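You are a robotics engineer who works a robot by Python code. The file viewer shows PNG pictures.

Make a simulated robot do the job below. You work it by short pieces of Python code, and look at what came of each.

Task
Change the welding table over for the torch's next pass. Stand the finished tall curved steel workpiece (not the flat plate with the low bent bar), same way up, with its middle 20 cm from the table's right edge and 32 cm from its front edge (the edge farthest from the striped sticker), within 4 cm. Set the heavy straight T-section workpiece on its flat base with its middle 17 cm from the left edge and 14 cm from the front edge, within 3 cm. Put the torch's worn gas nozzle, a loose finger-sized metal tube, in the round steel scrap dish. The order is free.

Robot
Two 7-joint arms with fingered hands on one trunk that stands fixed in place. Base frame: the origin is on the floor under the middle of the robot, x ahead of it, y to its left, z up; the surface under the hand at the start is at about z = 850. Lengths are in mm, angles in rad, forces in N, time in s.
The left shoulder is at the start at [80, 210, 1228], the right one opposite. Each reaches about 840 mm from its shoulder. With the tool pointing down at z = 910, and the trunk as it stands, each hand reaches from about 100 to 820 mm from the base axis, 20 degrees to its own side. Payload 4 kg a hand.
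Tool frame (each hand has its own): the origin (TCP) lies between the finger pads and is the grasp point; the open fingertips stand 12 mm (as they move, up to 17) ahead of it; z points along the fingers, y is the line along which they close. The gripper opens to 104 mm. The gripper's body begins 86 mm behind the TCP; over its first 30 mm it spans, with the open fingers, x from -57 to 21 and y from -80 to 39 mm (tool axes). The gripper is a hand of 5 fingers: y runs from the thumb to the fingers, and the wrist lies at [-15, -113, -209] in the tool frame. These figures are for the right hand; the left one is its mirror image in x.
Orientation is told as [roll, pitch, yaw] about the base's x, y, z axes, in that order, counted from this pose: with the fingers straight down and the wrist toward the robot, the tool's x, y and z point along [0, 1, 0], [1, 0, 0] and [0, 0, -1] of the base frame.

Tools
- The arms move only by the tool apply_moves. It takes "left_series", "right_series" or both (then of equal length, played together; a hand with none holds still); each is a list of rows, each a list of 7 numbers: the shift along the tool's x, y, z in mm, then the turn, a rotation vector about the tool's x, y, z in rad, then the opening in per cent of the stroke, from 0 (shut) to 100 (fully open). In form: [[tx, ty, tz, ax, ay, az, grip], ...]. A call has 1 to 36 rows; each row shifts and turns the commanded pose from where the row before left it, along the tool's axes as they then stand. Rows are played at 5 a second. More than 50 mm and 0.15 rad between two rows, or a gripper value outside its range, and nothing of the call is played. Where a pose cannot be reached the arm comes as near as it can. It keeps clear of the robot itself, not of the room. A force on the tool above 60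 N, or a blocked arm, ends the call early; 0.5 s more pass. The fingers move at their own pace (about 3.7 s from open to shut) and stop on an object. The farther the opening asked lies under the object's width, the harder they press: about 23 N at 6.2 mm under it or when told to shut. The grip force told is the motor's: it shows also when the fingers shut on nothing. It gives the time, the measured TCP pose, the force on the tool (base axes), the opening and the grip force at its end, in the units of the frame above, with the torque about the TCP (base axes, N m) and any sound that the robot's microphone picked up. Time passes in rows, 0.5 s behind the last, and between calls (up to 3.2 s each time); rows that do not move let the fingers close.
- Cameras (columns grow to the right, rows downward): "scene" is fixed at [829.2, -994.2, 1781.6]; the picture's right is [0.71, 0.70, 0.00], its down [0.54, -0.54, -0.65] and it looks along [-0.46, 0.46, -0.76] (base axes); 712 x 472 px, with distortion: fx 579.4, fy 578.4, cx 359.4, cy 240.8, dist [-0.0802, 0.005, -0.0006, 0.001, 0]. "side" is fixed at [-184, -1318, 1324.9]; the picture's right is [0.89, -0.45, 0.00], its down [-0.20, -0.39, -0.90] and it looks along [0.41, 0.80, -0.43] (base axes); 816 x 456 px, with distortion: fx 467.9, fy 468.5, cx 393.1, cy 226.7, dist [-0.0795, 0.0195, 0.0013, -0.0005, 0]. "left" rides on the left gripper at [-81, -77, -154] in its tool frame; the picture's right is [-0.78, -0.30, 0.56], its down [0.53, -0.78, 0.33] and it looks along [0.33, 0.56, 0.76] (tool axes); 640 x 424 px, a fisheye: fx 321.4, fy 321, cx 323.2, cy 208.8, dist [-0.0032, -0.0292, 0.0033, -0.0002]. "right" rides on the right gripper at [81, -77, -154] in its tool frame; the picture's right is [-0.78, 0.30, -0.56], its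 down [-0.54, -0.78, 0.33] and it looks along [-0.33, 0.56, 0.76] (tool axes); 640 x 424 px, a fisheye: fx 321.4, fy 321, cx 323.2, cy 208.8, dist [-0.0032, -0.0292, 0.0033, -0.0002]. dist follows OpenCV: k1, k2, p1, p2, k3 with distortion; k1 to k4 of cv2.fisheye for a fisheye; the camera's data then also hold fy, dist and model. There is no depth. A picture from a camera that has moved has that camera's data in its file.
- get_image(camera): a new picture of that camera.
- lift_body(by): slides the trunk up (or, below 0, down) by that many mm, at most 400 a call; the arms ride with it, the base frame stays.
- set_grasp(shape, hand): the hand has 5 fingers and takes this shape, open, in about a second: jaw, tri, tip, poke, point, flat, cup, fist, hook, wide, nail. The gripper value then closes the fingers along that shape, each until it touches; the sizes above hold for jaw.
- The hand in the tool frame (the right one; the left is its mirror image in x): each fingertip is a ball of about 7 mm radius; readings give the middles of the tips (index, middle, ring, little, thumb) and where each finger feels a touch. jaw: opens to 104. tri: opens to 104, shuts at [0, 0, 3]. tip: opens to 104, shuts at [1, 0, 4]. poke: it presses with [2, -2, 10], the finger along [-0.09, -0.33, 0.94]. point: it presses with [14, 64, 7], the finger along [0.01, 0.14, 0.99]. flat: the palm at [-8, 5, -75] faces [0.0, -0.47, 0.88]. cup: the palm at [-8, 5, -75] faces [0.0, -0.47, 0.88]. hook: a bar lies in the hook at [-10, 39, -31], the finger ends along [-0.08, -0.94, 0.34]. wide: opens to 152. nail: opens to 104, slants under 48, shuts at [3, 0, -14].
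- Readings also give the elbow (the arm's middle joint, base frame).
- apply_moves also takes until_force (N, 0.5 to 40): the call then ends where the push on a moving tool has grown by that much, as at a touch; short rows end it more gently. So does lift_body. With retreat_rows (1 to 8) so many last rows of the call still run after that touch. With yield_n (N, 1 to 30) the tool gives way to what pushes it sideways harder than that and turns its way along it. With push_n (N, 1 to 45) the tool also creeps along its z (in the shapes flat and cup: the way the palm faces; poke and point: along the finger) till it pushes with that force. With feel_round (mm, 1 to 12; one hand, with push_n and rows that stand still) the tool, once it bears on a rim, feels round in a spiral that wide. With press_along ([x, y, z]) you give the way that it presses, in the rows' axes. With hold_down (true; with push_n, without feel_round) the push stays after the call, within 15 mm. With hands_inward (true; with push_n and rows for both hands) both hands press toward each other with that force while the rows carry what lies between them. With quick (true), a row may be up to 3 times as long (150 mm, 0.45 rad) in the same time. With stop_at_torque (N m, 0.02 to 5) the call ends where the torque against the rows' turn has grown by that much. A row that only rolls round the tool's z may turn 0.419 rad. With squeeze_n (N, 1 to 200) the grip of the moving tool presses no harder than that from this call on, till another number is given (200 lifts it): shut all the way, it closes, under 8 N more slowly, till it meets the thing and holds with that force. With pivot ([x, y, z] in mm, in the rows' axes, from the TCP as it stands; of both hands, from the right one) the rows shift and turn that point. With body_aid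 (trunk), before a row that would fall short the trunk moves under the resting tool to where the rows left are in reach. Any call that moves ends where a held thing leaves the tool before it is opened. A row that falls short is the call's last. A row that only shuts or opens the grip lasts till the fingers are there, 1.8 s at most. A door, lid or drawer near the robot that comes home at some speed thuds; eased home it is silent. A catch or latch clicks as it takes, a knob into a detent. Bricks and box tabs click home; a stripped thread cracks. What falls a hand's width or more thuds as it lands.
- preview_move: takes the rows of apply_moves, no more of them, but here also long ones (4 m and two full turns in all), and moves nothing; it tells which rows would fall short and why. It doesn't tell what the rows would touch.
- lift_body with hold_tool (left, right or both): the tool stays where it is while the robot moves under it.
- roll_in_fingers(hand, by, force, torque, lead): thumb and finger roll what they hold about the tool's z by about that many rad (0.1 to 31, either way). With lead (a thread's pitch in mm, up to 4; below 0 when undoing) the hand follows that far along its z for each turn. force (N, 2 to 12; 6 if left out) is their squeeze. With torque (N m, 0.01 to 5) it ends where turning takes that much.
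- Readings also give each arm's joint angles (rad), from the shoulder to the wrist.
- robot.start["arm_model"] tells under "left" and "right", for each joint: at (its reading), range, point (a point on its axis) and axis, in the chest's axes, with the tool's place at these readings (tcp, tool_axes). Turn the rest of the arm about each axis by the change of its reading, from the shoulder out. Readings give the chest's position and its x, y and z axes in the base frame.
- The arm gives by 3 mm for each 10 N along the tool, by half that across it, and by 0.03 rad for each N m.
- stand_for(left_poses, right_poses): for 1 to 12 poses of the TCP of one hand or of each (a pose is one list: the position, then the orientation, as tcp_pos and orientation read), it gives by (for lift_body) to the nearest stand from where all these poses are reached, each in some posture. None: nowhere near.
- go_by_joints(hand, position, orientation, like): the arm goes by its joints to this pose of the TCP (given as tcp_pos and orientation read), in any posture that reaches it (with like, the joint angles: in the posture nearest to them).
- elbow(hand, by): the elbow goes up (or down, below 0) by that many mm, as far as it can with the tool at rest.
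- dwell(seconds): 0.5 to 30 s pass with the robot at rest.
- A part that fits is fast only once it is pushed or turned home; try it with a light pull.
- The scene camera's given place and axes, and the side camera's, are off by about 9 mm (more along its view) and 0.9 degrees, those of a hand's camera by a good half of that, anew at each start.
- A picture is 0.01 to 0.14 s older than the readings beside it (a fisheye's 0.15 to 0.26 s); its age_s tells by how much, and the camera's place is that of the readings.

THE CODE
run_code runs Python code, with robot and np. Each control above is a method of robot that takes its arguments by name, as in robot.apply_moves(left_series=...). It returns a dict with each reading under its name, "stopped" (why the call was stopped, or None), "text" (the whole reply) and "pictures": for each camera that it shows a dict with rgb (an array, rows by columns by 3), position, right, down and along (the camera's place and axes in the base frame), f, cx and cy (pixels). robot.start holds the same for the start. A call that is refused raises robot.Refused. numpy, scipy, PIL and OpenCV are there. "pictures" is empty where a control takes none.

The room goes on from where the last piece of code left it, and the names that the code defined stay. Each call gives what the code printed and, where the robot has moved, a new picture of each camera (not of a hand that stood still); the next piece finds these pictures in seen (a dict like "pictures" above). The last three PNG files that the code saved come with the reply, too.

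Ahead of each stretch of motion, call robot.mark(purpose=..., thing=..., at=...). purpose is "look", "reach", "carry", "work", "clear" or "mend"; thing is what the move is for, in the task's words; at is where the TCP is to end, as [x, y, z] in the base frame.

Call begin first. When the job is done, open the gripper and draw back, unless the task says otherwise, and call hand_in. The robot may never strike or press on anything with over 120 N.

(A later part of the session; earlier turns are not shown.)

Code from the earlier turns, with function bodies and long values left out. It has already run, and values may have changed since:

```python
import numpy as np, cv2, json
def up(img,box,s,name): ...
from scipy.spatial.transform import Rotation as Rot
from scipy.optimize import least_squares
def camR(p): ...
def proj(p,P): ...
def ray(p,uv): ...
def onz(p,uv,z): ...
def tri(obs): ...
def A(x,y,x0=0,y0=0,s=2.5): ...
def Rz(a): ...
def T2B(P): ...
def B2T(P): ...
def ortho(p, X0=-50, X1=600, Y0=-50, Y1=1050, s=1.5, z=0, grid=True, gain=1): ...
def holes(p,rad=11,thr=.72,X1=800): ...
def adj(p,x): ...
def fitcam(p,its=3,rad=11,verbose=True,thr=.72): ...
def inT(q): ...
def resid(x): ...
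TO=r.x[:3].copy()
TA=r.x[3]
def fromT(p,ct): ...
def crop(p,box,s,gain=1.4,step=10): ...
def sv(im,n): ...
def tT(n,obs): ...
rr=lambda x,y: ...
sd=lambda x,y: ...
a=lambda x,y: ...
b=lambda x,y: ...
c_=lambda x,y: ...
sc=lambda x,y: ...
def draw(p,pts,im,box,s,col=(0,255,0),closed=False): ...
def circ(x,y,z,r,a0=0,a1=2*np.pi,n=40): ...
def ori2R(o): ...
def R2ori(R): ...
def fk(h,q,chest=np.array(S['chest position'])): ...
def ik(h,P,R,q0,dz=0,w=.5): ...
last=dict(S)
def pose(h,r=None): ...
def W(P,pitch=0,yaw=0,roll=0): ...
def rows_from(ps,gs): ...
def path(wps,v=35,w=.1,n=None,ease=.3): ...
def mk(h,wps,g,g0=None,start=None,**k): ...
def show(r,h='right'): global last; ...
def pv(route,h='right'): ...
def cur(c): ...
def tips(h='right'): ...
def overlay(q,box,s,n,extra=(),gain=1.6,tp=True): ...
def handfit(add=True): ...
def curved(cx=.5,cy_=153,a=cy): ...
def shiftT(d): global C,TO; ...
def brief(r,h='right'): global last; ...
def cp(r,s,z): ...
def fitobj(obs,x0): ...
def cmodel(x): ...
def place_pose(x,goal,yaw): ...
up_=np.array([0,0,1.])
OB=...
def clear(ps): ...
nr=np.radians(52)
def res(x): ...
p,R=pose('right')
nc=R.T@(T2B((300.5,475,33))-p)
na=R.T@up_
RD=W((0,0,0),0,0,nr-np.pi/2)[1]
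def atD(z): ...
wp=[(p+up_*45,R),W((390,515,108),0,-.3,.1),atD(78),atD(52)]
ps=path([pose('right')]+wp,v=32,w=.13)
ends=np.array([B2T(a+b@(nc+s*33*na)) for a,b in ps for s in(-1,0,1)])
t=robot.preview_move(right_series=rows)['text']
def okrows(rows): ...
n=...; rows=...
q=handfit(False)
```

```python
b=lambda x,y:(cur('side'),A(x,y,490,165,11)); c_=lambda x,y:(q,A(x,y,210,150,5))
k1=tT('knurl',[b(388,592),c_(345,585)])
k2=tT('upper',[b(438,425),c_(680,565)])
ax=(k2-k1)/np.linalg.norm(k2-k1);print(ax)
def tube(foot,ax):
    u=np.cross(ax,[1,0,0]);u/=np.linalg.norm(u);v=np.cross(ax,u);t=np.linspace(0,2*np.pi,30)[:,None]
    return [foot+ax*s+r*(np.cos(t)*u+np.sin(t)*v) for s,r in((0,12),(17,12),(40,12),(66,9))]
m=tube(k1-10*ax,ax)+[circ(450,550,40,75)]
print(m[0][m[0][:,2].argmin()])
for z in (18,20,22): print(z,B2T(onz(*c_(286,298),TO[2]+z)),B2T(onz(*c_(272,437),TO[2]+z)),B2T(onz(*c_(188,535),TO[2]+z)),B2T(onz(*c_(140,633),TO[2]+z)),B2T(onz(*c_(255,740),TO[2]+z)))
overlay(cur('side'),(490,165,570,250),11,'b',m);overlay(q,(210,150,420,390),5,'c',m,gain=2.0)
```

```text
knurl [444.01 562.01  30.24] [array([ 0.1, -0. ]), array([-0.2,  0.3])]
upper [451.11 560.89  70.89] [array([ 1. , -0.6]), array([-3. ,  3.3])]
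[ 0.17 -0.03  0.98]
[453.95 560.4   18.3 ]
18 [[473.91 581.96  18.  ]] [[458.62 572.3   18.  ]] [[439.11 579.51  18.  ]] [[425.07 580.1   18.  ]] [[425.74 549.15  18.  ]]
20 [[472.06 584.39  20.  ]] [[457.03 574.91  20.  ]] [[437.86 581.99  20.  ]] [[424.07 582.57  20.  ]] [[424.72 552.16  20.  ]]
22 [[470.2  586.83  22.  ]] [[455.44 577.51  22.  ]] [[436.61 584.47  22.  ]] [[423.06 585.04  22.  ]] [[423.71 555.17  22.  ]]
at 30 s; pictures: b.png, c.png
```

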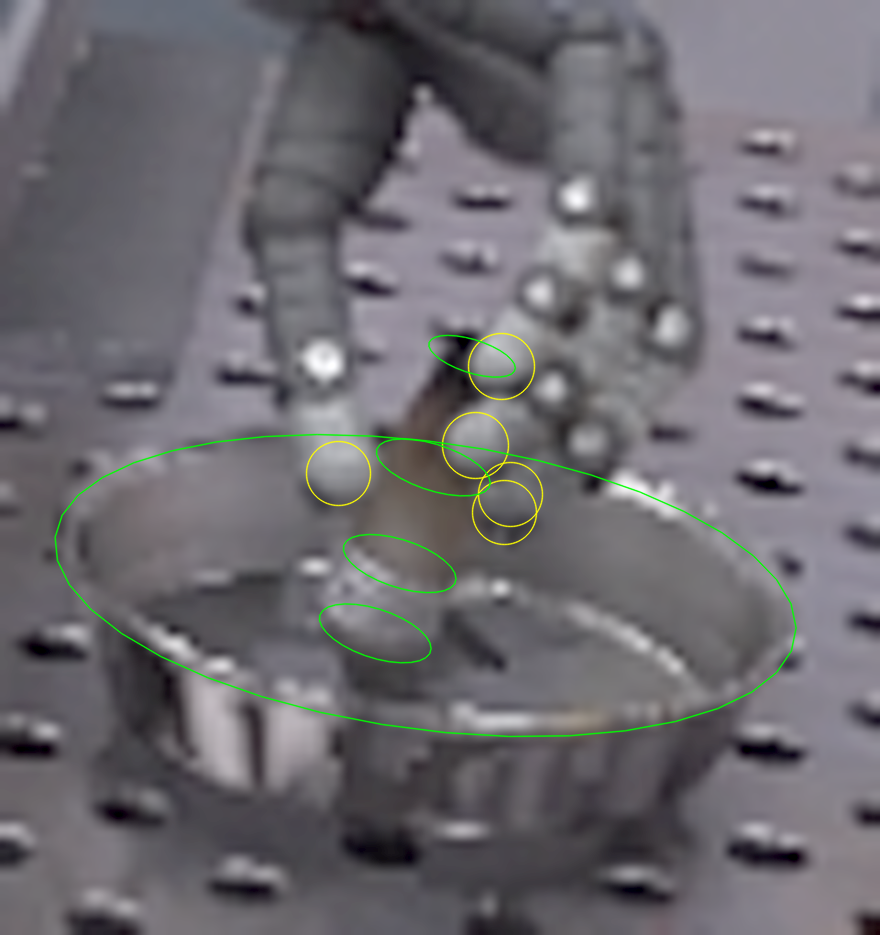

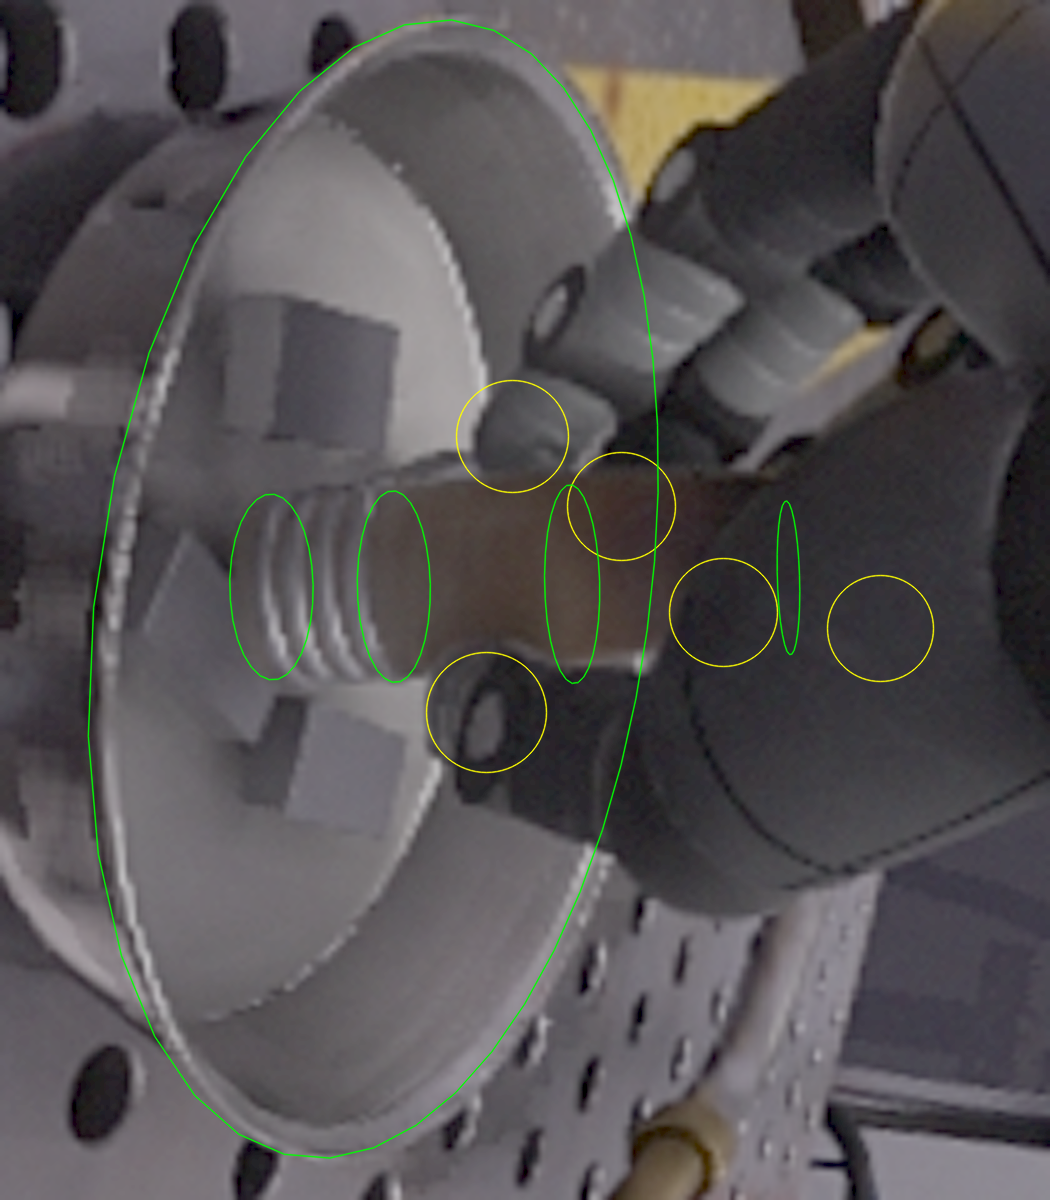

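```python
p,R=pose('right');foot=k1-10*ax
ps=[(p,R)];n=11
t=(np.arange(n)+.5)/n;vel=np.minimum(1,np.minimum(t,1-t)/.25);u=np.cumsum(vel)/vel.sum()
for s in u:
    a_=np.radians(62)*s;D=Rot.from_euler('x',a_).as_matrix()
    f=foot+[2*s,16*s,1.5*min(1,s*12)+12*np.sin(a_)+3*np.sin(np.pi*s)-2*s]
    ps.append((T2B(f+D@(B2T(p)-foot)),Rz(TA)@D@Rz(TA).T@R))
rows=rows_from(ps,[15]*n);print(okrows(rows),clear(ps),B2T(ps[-1][0]),B2T(np.array(last['right_fingertips'])@ps[-1][1].T+ps[-1][0]))
t=robot.preview_move(right_series=rows)['text'];print(t)
if t.startswith('every') and clear(ps)[0]['dish']>=8:
    robot.mark(purpose='carry',thing='worn gas nozzle',at=ps[-1][0].tolist())
    brief(robot.apply_moves(right_series=rows))
```

```text
True ({'curved': 125, 'torch': 109, 'dish': 13, 'noz': 88, 'bar': 198}, 'minz', np.float64(31.0)) [449.73 547.86  49.81] [[466.73 555.9   49.35]
 [467.18 539.72  40.73]
 [458.8  522.88  38.35]
 [461.49 503.38  43.17]
 [432.34 547.84  47.08]]
every row is in reach
right fingertips at the last pose, as now bent (base frame): [[545.0, -609.0, 894.0], [535.0, -619.0, 886.0], [517.0, -625.0, 884.0], [505.0, -641.0, 888.0], [517.0, -589.0, 892.0]]
t 32.4 stopped None | T-frame tcp [448.33 549.65  47.03] ori [0.429, -0.006, -0.0] F [-0.14  0.28 -1.  ] M [0.02 0.02 0.  ] elbow [ 47.01 507.75 145.73]
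right_wrist_force: [0.1, 0.3, -1.0]
right_torque: [0.03, 0.0, 0.0]
right_gripper_width: 16.0
right_grip_force: 1.0
right_shape: jaw
right_fingertips: [[7.1, 17.0, 3.8], [-10.5, 16.3, 3.5], [-27.5, 9.0, 0.2], [-43.3, 11.7, -12.2], [0.3, -17.3, 2.8]]
right_touch: [[5.1, 11.0, 3.9], [-8.0, 9.3, 1.6], -, -, [1.3, -12.1, 4.9]]
right_joint angles: [0.815, 0.763, 0.183, 1.037, 0.361, -1.196, -0.084]
right joints allow a turn about the tool's z of: [1.571, -1.047]
chest position: [3.1, -3.4, 1227.2]
at 32 s; pictures: scene, right, side
```

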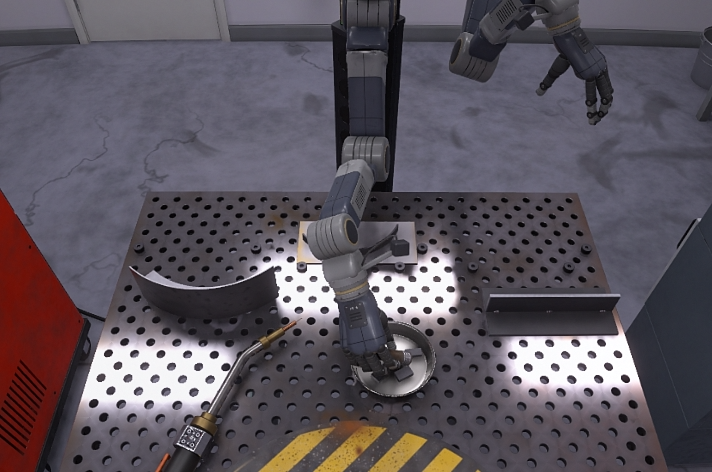

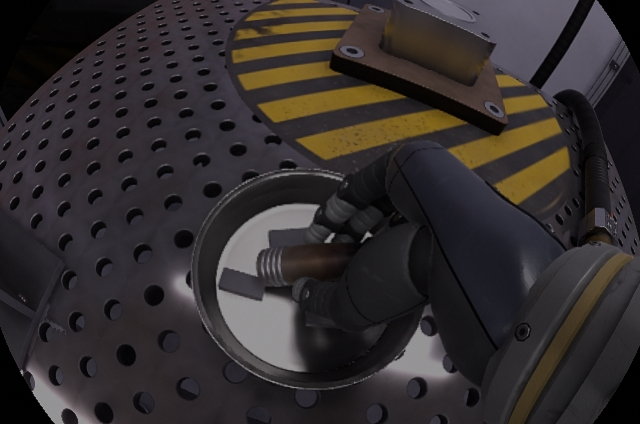

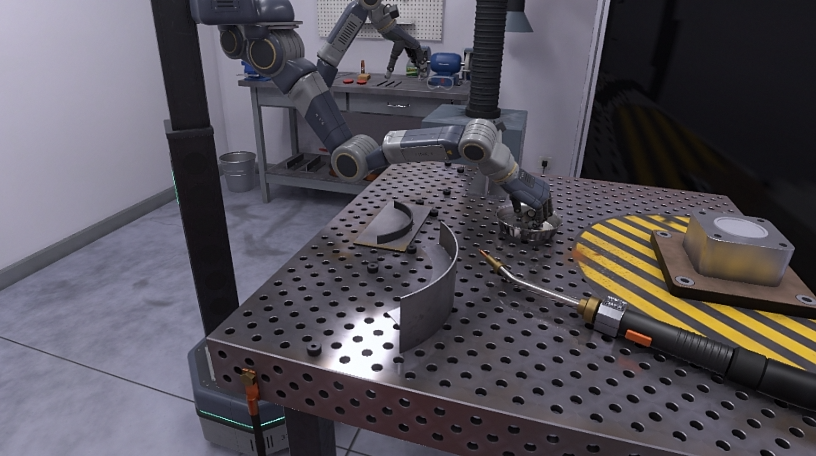

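```python
p,R=pose('right')
r=robot.apply_moves(right_series=mk('right',[(p+Rz(TA)@[-1,5,-8],R)],15,n=4,ease=0),until_force=2);brief(r)
p,R=pose('right')
out=(p+Rz(TA)@[-5,5,55],R)
robot.mark(purpose='clear',thing='worn gas nozzle',at=out[0].tolist())
brief(robot.apply_moves(right_series=[[0,0,0,0,0,0,33]]+mk('right',[out],33,v=20),squeeze_n=200))
```

```text
t 33.6 stopped stopped in row 3 (right hand): the force on the tool changed by as much as was asked; the commanded pose now lies on the row's line, as far along as the tool got | T-frame tcp [448.47 549.22  45.53] ori [0.425, -0.005, -0.001] F [ 0.64 -0.92  0.2 ] M [ 0.04  0.01 -0.01] elbow [ 45.66 507.11 147.13]
right_wrist_force: [-0.2, -1.1, 0.2]
right_torque: [0.03, -0.02, -0.01]
right_gripper_width: 15.7
right_grip_force: 3.3
right_shape: jaw
right_fingertips: [[7.1, 17.0, 3.8], [-10.5, 16.3, 3.5], [-27.5, 9.0, 0.2], [-43.3, 11.7, -12.2], [-0.3, -16.7, 2.6]]
right_touch: [[5.9, 12.0, 4.3], [-8.1, 10.8, 2.6], -, -, [0.6, -11.2, 3.9]]
right_joint angles: [0.813, 0.764, 0.183, 1.028, 0.36, -1.189, -0.087]
right joints allow a turn about the tool's z of: [1.571, -1.047]
chest position: [2.8, -3.3, 1227.2]
stopped in row 3 (right hand): the force on the tool changed by as much as was asked; the commanded pose now lies on the row's line, as far along as the tool got
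t 36.1 stopped None | T-frame tcp [443.37 554.72  98.53] ori [0.423, -0.005, -0.001] F [-0.28  0.42 -0.5 ] M [ 0.01 -0.01 -0.01] elbow [ 58.18 508.91 154.23]
right_wrist_force: [0.1, 0.5, -0.5]
right_torque: [0.0, -0.01, -0.01]
right_gripper_width: 36.4
right_grip_force: 0.0
right_shape: jaw
right_fingertips: [[6.2, 23.9, 3.9], [-10.6, 24.9, 4.2], [-26.7, 24.6, -0.6], [-43.1, 26.9, -12.4], [-0.5, -24.8, 2.5]]
right_joint angles: [0.805, 0.81, 0.175, 1.141, 0.33, -1.328, -0.01]
right joints allow a turn about the tool's z of: [1.745, -1.222]
chest position: [3.2, -3.4, 1227.2]
at 36 s; pictures: scene, right, side
```

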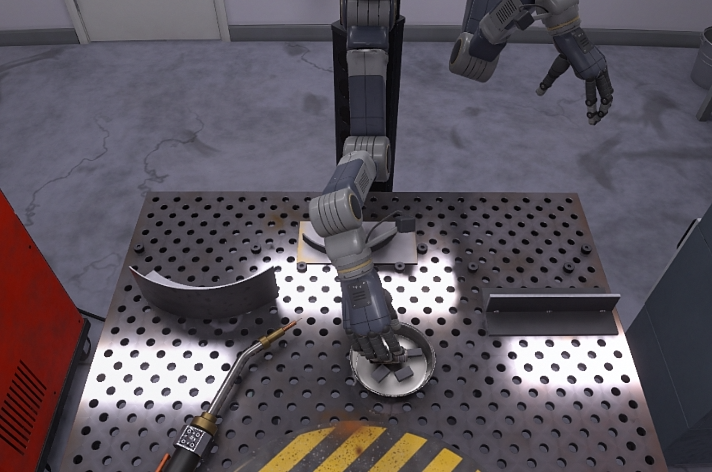

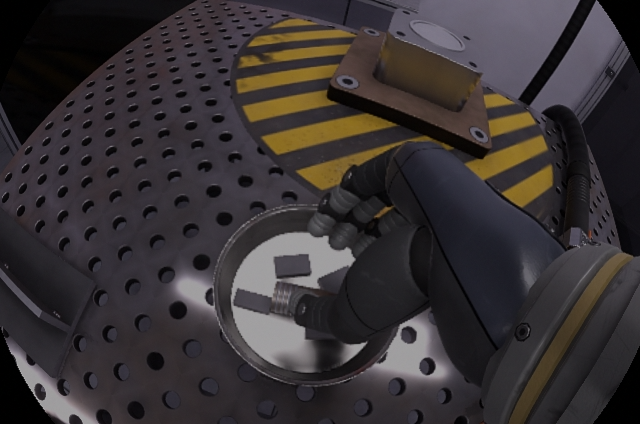

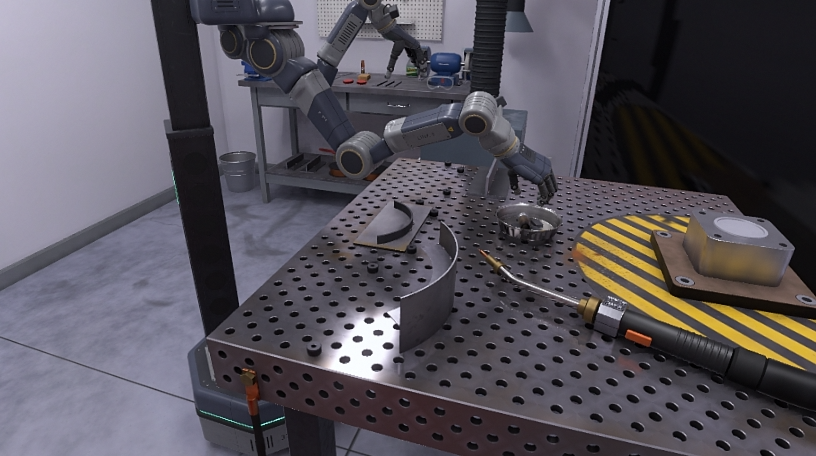

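```python
pl,Rl=pose('left')
Lg=(np.array([470,150,1140.]),ori2R([0,0,.15]))
wpR=[W((375,740,110),0,0,.12),W((331,863,88))]
rr_=mk('right',wpR,36,v=38);rl=mk('left',[Lg],100,n=len(rr_))
print(len(rr_),okrows(rr_),okrows(rl),B2T(Lg[0]))
ex=rows_from([wpR[-1],W((331,863,34)),W((331,863,80)),W((140,830,80)),W((140,830,34)),W((140,830,110))],[36]*5)
t=robot.preview_move(right_series=rr_+ex,left_series=rl+[[0,0,0,0,0,0,100]]*5)['text'];print(t)
```

```text
13 True True [-125.87 1037.88  290.83]
every row is in reach
left fingertips at the last pose, as now bent (base frame): [[527.0, 153.0, 1137.0], [526.0, 170.0, 1136.0], [524.0, 187.0, 1140.0], [519.0, 202.0, 1159.0], [411.0, 142.0, 1138.0]]
right fingertips at the last pose, as now bent (base frame): [[532.0, -197.0, 957.0], [520.0, -210.0, 957.0], [509.0, -221.0, 961.0], [499.0, -234.0, 973.0], [493.0, -167.0, 958.0]]
at 36 s; pictures: scene, side
```

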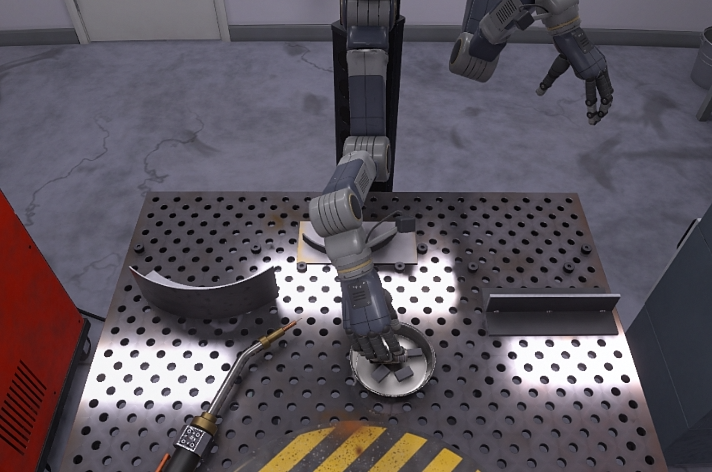

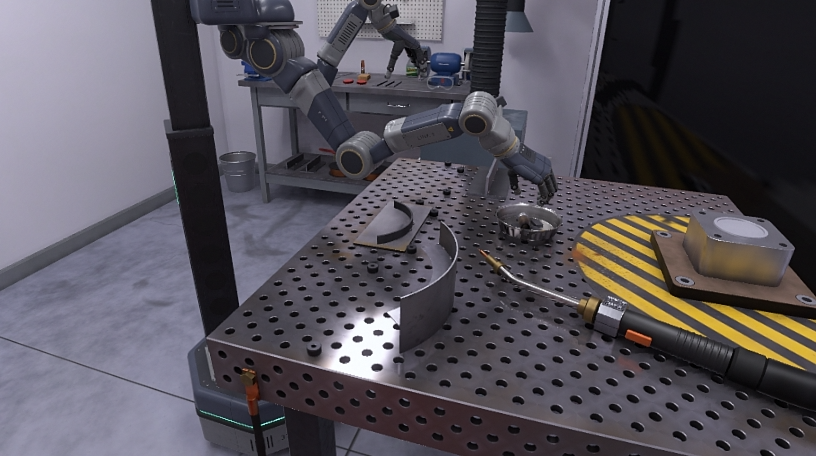

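```python
robot.mark(purpose='reach',thing='heavy straight T-section workpiece',at=T2B((331,863,34)).tolist())
r=robot.apply_moves(right_series=rr_,left_series=rl);brief(r);print(r['left_tcp_pos'],B2T(r['left_elbow']),r['left_wrist_force'])
```

```text
t 39.7 stopped None | T-frame tcp [328.87 861.69  90.63] ori [0.008, 0.006, -0.006] F [ 0.28 -0.85  0.2 ] M [0.01 0.   0.  ] elbow [ 34.67 638.82 179.13]
right_wrist_force: [-0.4, -0.8, 0.2]
right_torque: [0.01, -0.01, 0.0]
right_gripper_width: 38.1
right_grip_force: 0.0
right_shape: jaw
right_fingertips: [[5.7, 25.1, 3.8], [-10.6, 24.9, 4.2], [-26.6, 26.3, 1.3], [-43.0, 28.0, -12.9], [-0.2, -26.3, 3.0]]
right_joint angles: [0.133, 0.897, -0.195, 1.052, -0.297, -1.48, 0.778]
left joints allow a turn about the tool's z of: [1.047, -1.92]
right joints allow a turn about the tool's z of: [0.873, -1.92]
chest position: [4.0, -0.9, 1228.4]
[469.8, 151.4, 1141.1] [-157.5   719.75  321.83] [0.2, 0.3, -0.2]
at 40 s; pictures: scene, right, left, side
```

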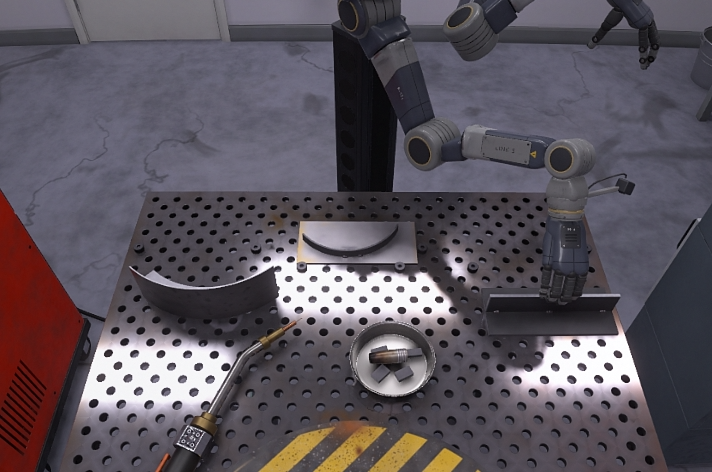

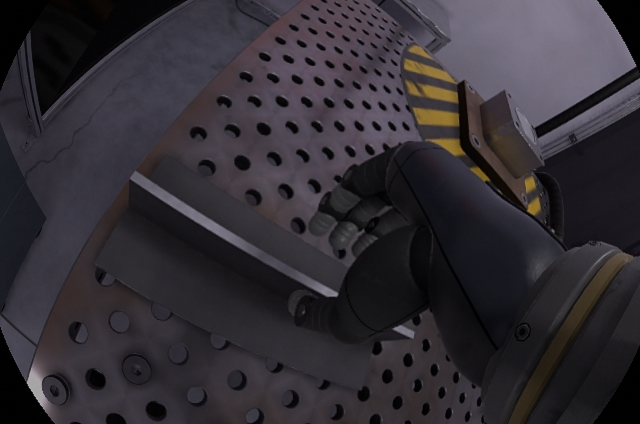

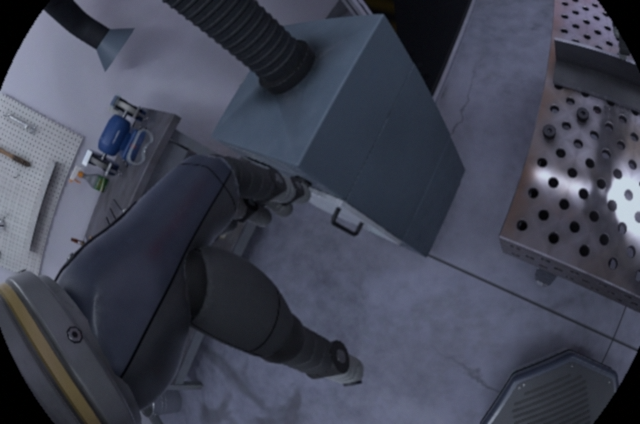

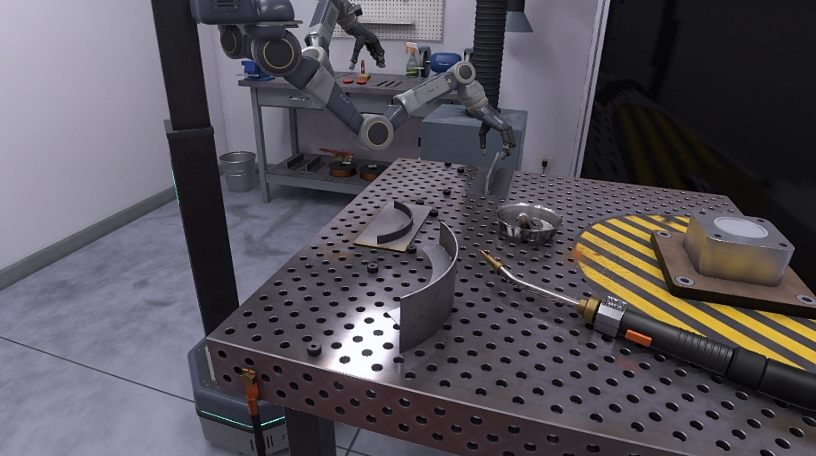

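```python
q=handfit()
r=least_squares(res,np.zeros(10));print(r.x[:3],np.degrees(r.x[3]),r.x[4:7],r.fun)
for P in ((331,861,0),): print(P,'lies at (my frame)',Rz(r.x[3])@P+r.x[:3])
def tmodel(x):
    m=[np.array([[-55,-125,8],[55,-125,8],[55,125,8],[-55,125,8],[-55,-125,8]]),np.array([[-4,-125,58],[4,-125,58],[4,125,58],[-4,125,58],[-4,-125,58]])]
    m=[np.vstack([np.linspace(a,b,12) for a,b in zip(c[:-1],c[1:])]) for c in m]
    return [Rot.from_euler('xyz',x[3:]).apply(c)+x[:3] for c in m]
m=tmodel(np.array([331,861,0,0,0,-.002]))
overlay(cur('scene'),(470,250,635,345),8,'a',m);overlay(q,(80,140,430,400),4,'c',m,gain=1.9)
```

```text
78 holes; med err 0.16 [ 2.21 -0.74 -2.24] [-0.31  0.18 -0.03]
 mount err [ 4.69  4.97 -1.44] T-frame [-2.47 -5.97  2.64] [-0.54  0.07 -0.83]
 mount err [ 3.91  4.95 -0.59] T-frame [-2.42 -5.65  1.53] [-0.62  0.03 -0.82]
 mount err [ 4.72  4.7  -0.78] T-frame [ 2.3  -6.08  1.66] [-0.62 -0.02 -0.71]
 mount err [ 4.22  5.86 -1.19] T-frame [-6.14 -0.55 -3.95] [-0.57 -0.05 -0.62]
 mount err [3.26 3.54 1.09] T-frame [-1.19 -4.78 -0.22] [-0.5  -0.25 -0.7 ]
[ 0.11 -0.73  1.44] 0.14007967013791092 [ 4.57  5.13 -2.27] [ 1.26  0.27 -0.68  0.12  1.11 -1.05  0.15  0.26  0.53 -0.84  0.61 -0.87  0.38 -0.29 -0.59 -0.87  0.33  0.28 -0.05  0.42 -0.9   1.05  0.38  1.24 -1.54 -0.42
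  1.55  0.54 -2.43  0.4   1.14  1.28 -0.57]
(331, 861, 0) lies at (my frame) [329.   861.08   1.44]
at 40 s; pictures: a.png, c.png
```

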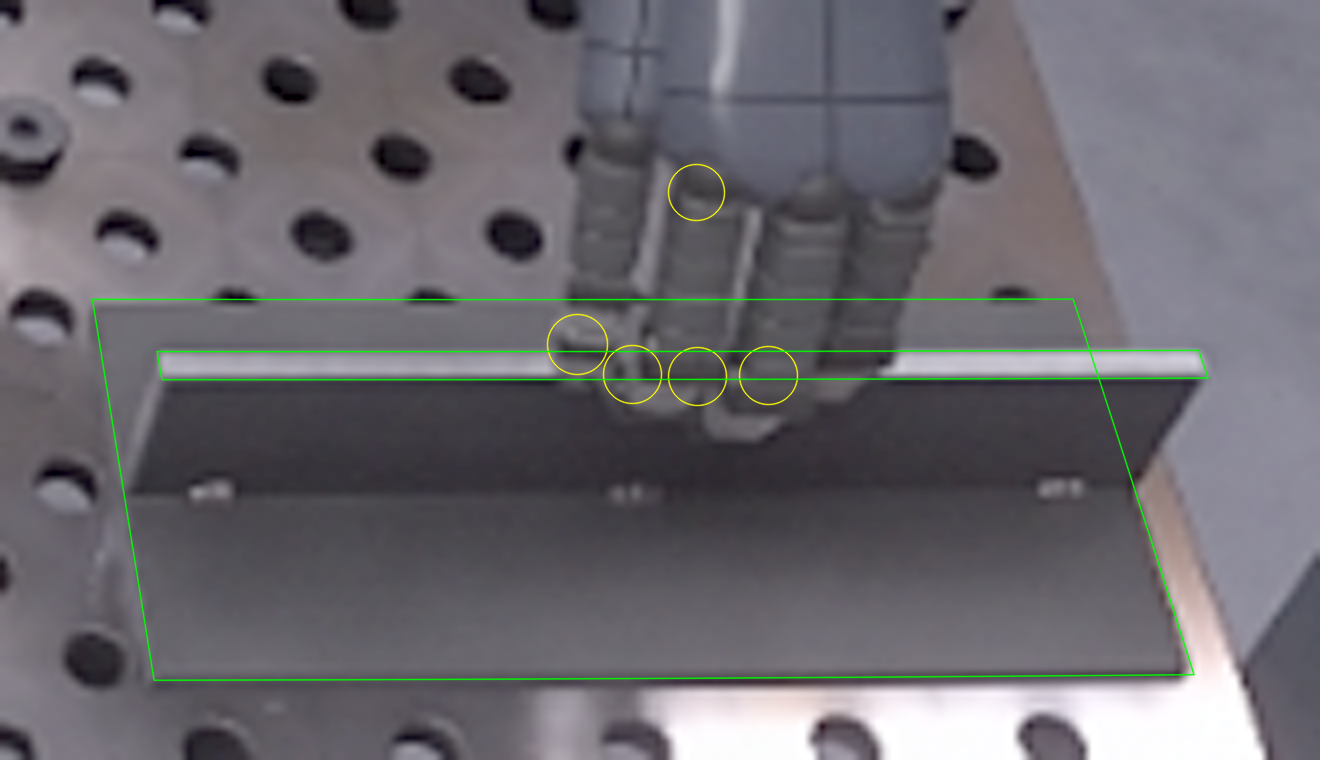

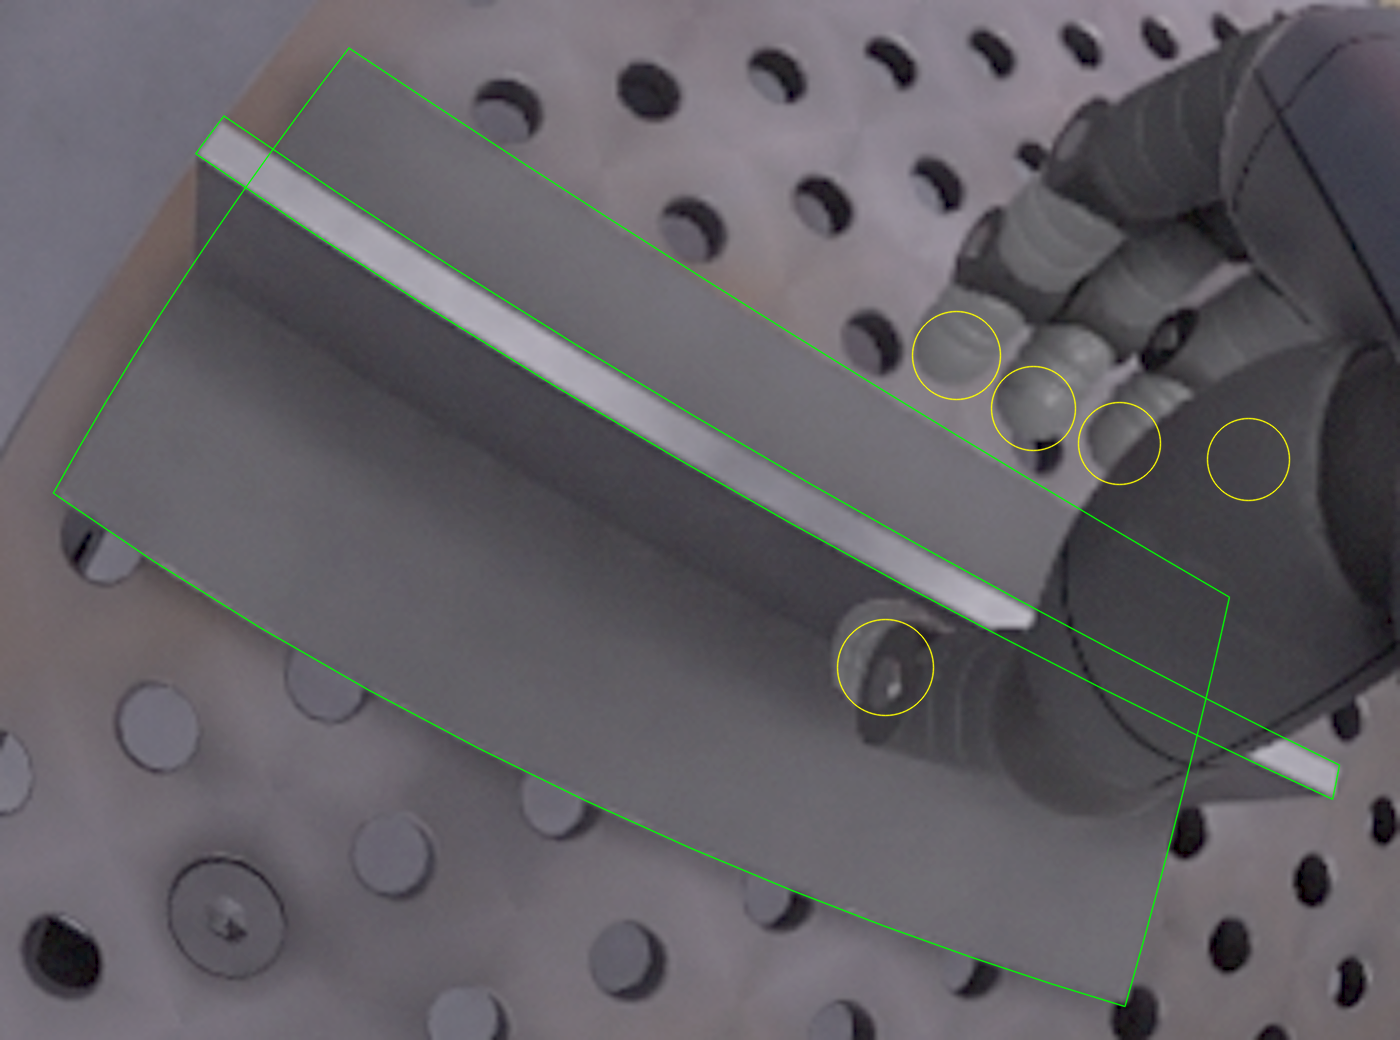

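```python
pT=W((330,862.5,31))
r=robot.apply_moves(right_series=mk('right',[pT],26,g0=36,v=16));brief(r)
e=B2T(pose('right')[0])-B2T(pT[0]);print(e)
if not r['stopped'] and abs(e[1])<2.6 and abs(e[0])<4:
    brief(robot.apply_moves(right_series=[[0,0,0,0,0,0,0]]*3,squeeze_n=200))
```

```text
t 41.2 stopped None | T-frame tcp [331.98 862.55  29.43] ori [-0.003, -0.002, 0.005] F [ 0.   -0.57 -0.2 ] M [ 0.01 -0.01  0.  ] elbow [ 24.51 630.87 162.33]
right_wrist_force: [-0.4, -0.4, -0.2]
right_torque: [0.0, -0.02, 0.0]
right_gripper_width: 27.4
right_grip_force: 0.1
right_shape: jaw
right_fingertips: [[6.5, 21.0, 3.3], [-10.4, 21.2, 2.8], [-27.1, 21.1, -0.4], [-42.3, 24.2, -12.6], [-0.1, -21.6, 3.0]]
right_joint angles: [0.133, 0.831, -0.206, 0.953, -0.321, -1.325, 0.833]
right joints allow a turn about the tool's z of: [0.873, -1.745]
chest position: [4.0, -1.0, 1228.4]
[ 1.98  0.05 -1.57]
t 43.2 stopped None | T-frame tcp [331.76 862.76  29.43] ori [-0.004, -0.002, 0.012] F [-0.92 -0.92 -0.5 ] M [0.02 0.01 0.19] elbow [ 20.55 631.57 158.63]
right_wrist_force: [-1.3, 0.0, -0.5]
right_mean force: [-0.23, 0.36, 0.14]
right_torque: [0.02, -0.01, 0.19]
right_gripper_width: 2.5
right_grip_force: 23.4
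right_shape: jaw
right_fingertips: [[6.2, 4.0, 2.1], [-10.7, 5.3, 3.0], [-27.8, 5.4, 0.2], [-43.0, 4.4, -11.6], [-0.1, -12.3, 1.2]]
right_touch: [[5.8, 0.1, 3.7], [-10.7, 0.9, 3.4], [-27.5, 0.1, 0.5], [-43.1, -0.6, -12.3], [0.3, -7.5, 1.9]]
right_joint angles: [0.134, 0.829, -0.206, 0.956, -0.318, -1.321, 0.826]
right joints allow a turn about the tool's z of: [0.873, -1.745]
chest position: [4.0, -0.9, 1228.4]
at 43 s; pictures: scene, right, side
```

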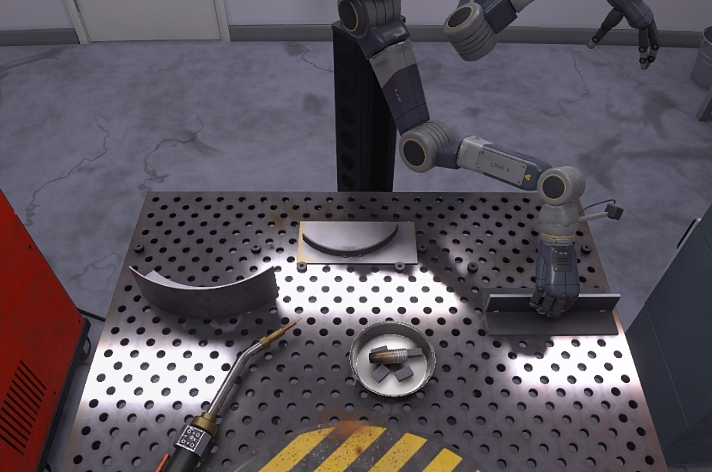

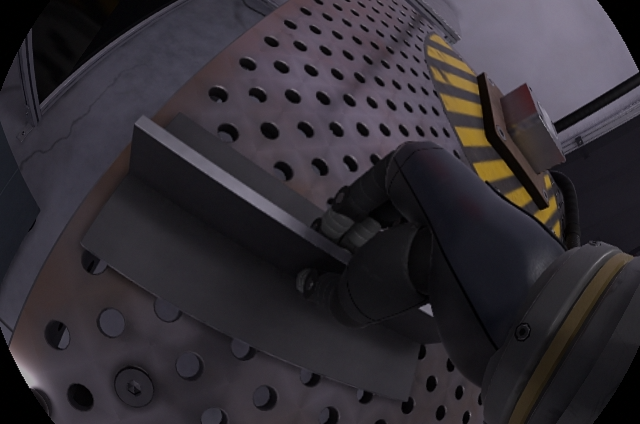

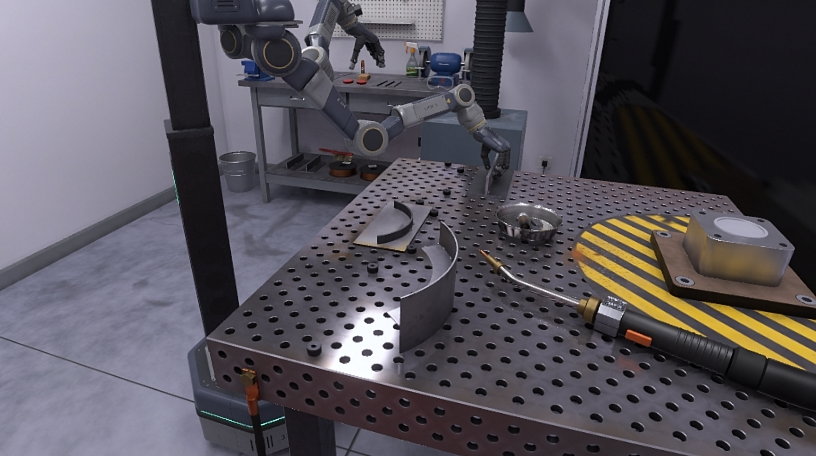

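```python
robot.mark(purpose='carry',thing='heavy straight T-section workpiece',at=T2B((142,831,30)).tolist())
p,R=pose('right');img_grip=seen['right']['rgb'].copy()
brief(robot.apply_moves(right_series=mk('right',[(p+22*up_,R)],0,n=6)))
```

```text
t 44.7 stopped None | T-frame tcp [332.26 864.1   51.43] ori [-0.002, 0.002, 0.008] F [ -2.69  -0.57 -15.  ] M [ 0.06 -0.04  0.09] elbow [ 23.8  633.98 164.33]
right_wrist_force: [-2.3, 1.5, -15.0]
right_torque: [0.02, -0.07, 0.09]
right_gripper_width: 1.4
right_grip_force: 23.1
right_shape: jaw
right_fingertips: [[5.9, 5.1, 2.3], [-10.7, 5.3, 3.0], [-27.1, 4.7, 0.9], [-41.7, 3.1, -12.4], [-0.6, -11.9, 3.3]]
right_touch: [[6.5, 1.0, 2.8], [-10.7, -0.6, 2.5], [-28.0, -0.4, 1.9], -, [0.3, -7.0, 3.0]]
right_joint angles: [0.131, 0.85, -0.201, 0.998, -0.314, -1.379, 0.805]
right joints allow a turn about the tool's z of: [0.873, -1.92]
chest position: [5.0, -0.1, 1227.7]
at 45 s; pictures: scene, right, side
```

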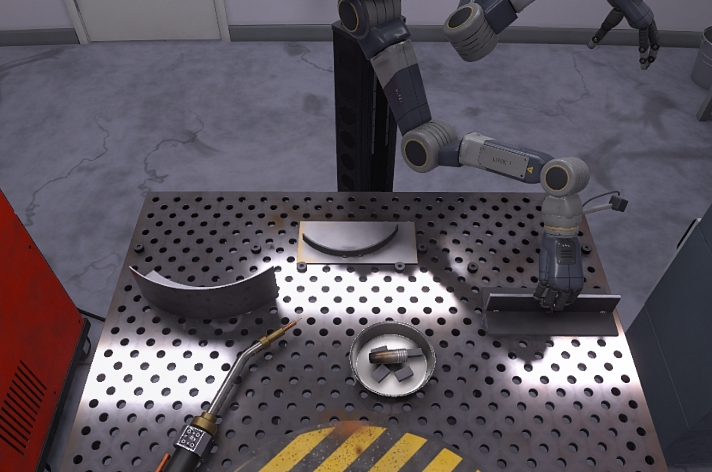

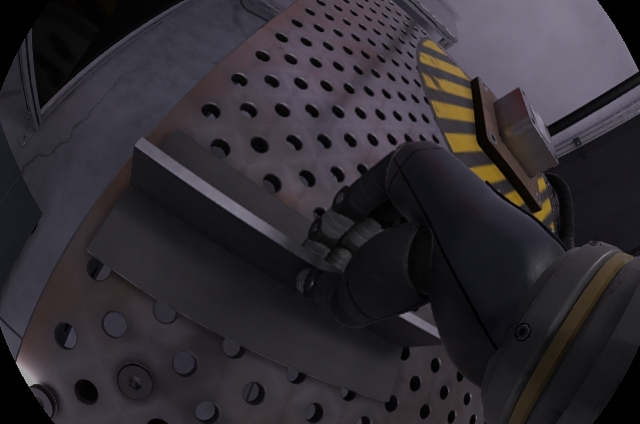

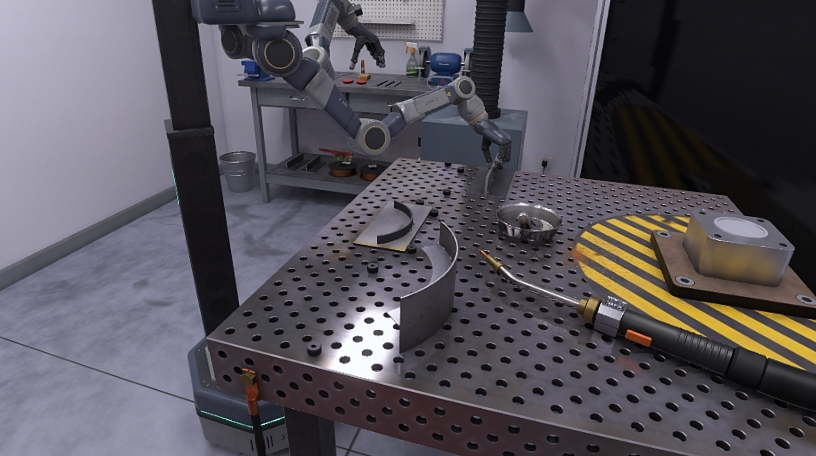

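```python
q=handfit(False)
m=tmodel(np.array([331,861,0,0,0,-.002]))
overlay(cur('scene'),(470,250,635,345),8,'a',m);overlay(q,(70,110,450,410),4,'c',m,gain=1.9)
brief(robot.dwell(seconds=.5))
ql=np.array(last['left_joint angles'])
for P in ((331,940,30),(295,900,30),(295,860,30)):
  for pitch in (0,-.3,-.5):
    p_,R_=W(P,pitch)
    print(P,pitch,robot.stand_for(left_poses=[p_.tolist()+R2ori(R_).tolist()])['text'],[(dz,round(ik('left',p_,R_,ql,dz)[1]),round(ik('left',p_,R_,ql,dz)[0][3],2)) for dz in(0,-80,-160)])
```

```text
67 holes; med err 0.15 [ 1.31 -0.2  -1.51] [-0.12  0.1   0.14]
 mount err [ 4.69  4.97 -1.44] T-frame [-2.47 -5.97  2.64] [-0.54  0.07 -0.83]
 mount err [ 3.91  4.95 -0.59] T-frame [-2.42 -5.65  1.53] [-0.62  0.03 -0.82]
 mount err [ 4.72  4.7  -0.78] T-frame [ 2.3  -6.08  1.66] [-0.62 -0.02 -0.71]
 mount err [ 4.22  5.86 -1.19] T-frame [-6.14 -0.55 -3.95] [-0.57 -0.05 -0.62]
 mount err [3.26 3.54 1.09] T-frame [-1.19 -4.78 -0.22] [-0.5  -0.25 -0.7 ]
t 45.2 stopped None | T-frame tcp [332.33 864.03  51.43] ori [-0.002, 0.002, 0.008] F [ -2.33  -1.91 -14.2 ] M [ 0.01 -0.07  0.11] elbow [ 24.65 633.7  166.83]
right_wrist_force: [-3.0, 0.3, -14.2]
right_mean force: [-2.55, 1.26, -14.56]
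right_torque: [-0.04, -0.06, 0.11]
right_gripper_width: 1.4
right_grip_force: 22.6
right_shape: jaw
right_fingertips: [[5.9, 5.1, 2.3], [-10.7, 5.3, 3.0], [-27.1, 4.7, 0.9], [-41.7, 3.1, -12.4], [-0.6, -11.9, 3.3]]
right_touch: [[5.8, 0.6, 2.4], [-10.3, 0.2, 2.8], [-28.9, 0.8, 0.9], -, [-0.2, -6.3, 3.0]]
right_joint angles: [0.131, 0.85, -0.201, 0.997, -0.314, -1.379, 0.806]
chest position: [5.0, -0.1, 1227.7]
(331, 940, 30) 0 by: None [(0, 71, np.float64(0.04)), (-80, 58, np.float64(0.04)), (-160, 54, np.float64(0.04))]
(331, 940, 30) -0.3 by: None [(0, 43, np.float64(0.04)), (-80, 26, np.float64(0.04)), (-160, 18, np.float64(0.04))]
(331, 940, 30) -0.5 by: None [(0, 32, np.float64(0.04)), (-80, 10, np.float64(0.04)), (-160, 0, np.float64(0.11))]
(295, 900, 30) 0 by: None [(0, 38, np.float64(0.04)), (-80, 27, np.float64(0.04)), (-160, 24, np.float64(0.04))]
(295, 900, 30) -0.3 by: None [(0, 7, np.float64(0.04)), (-80, 0, np.float64(0.29)), (-160, 0, np.float64(0.41))]
(295, 900, 30) -0.5 by: -300.0 [(0, 0, np.float64(0.22)), (-80, 0, np.float64(0.55)), (-160, 0, np.float64(0.68))]
(295, 860, 30) 0 by: None [(0, 34, np.float64(0.04)), (-80, 23, np.float64(0.04)), (-160, 20, np.float64(0.04))]
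(295, 860, 30) -0.3 by: None [(0, 1, np.float64(0.04)), (-80, 0, np.float64(0.38)), (-160, 0, np.float64(0.49))]
(295, 860, 30) -0.5 by: None [(0, 0, np.float64(0.33)), (-80, 0, np.float64(0.61)), (-160, 0, np.float64(0.73))]
at 45 s; pictures: scene, side, a.png, c.png
```

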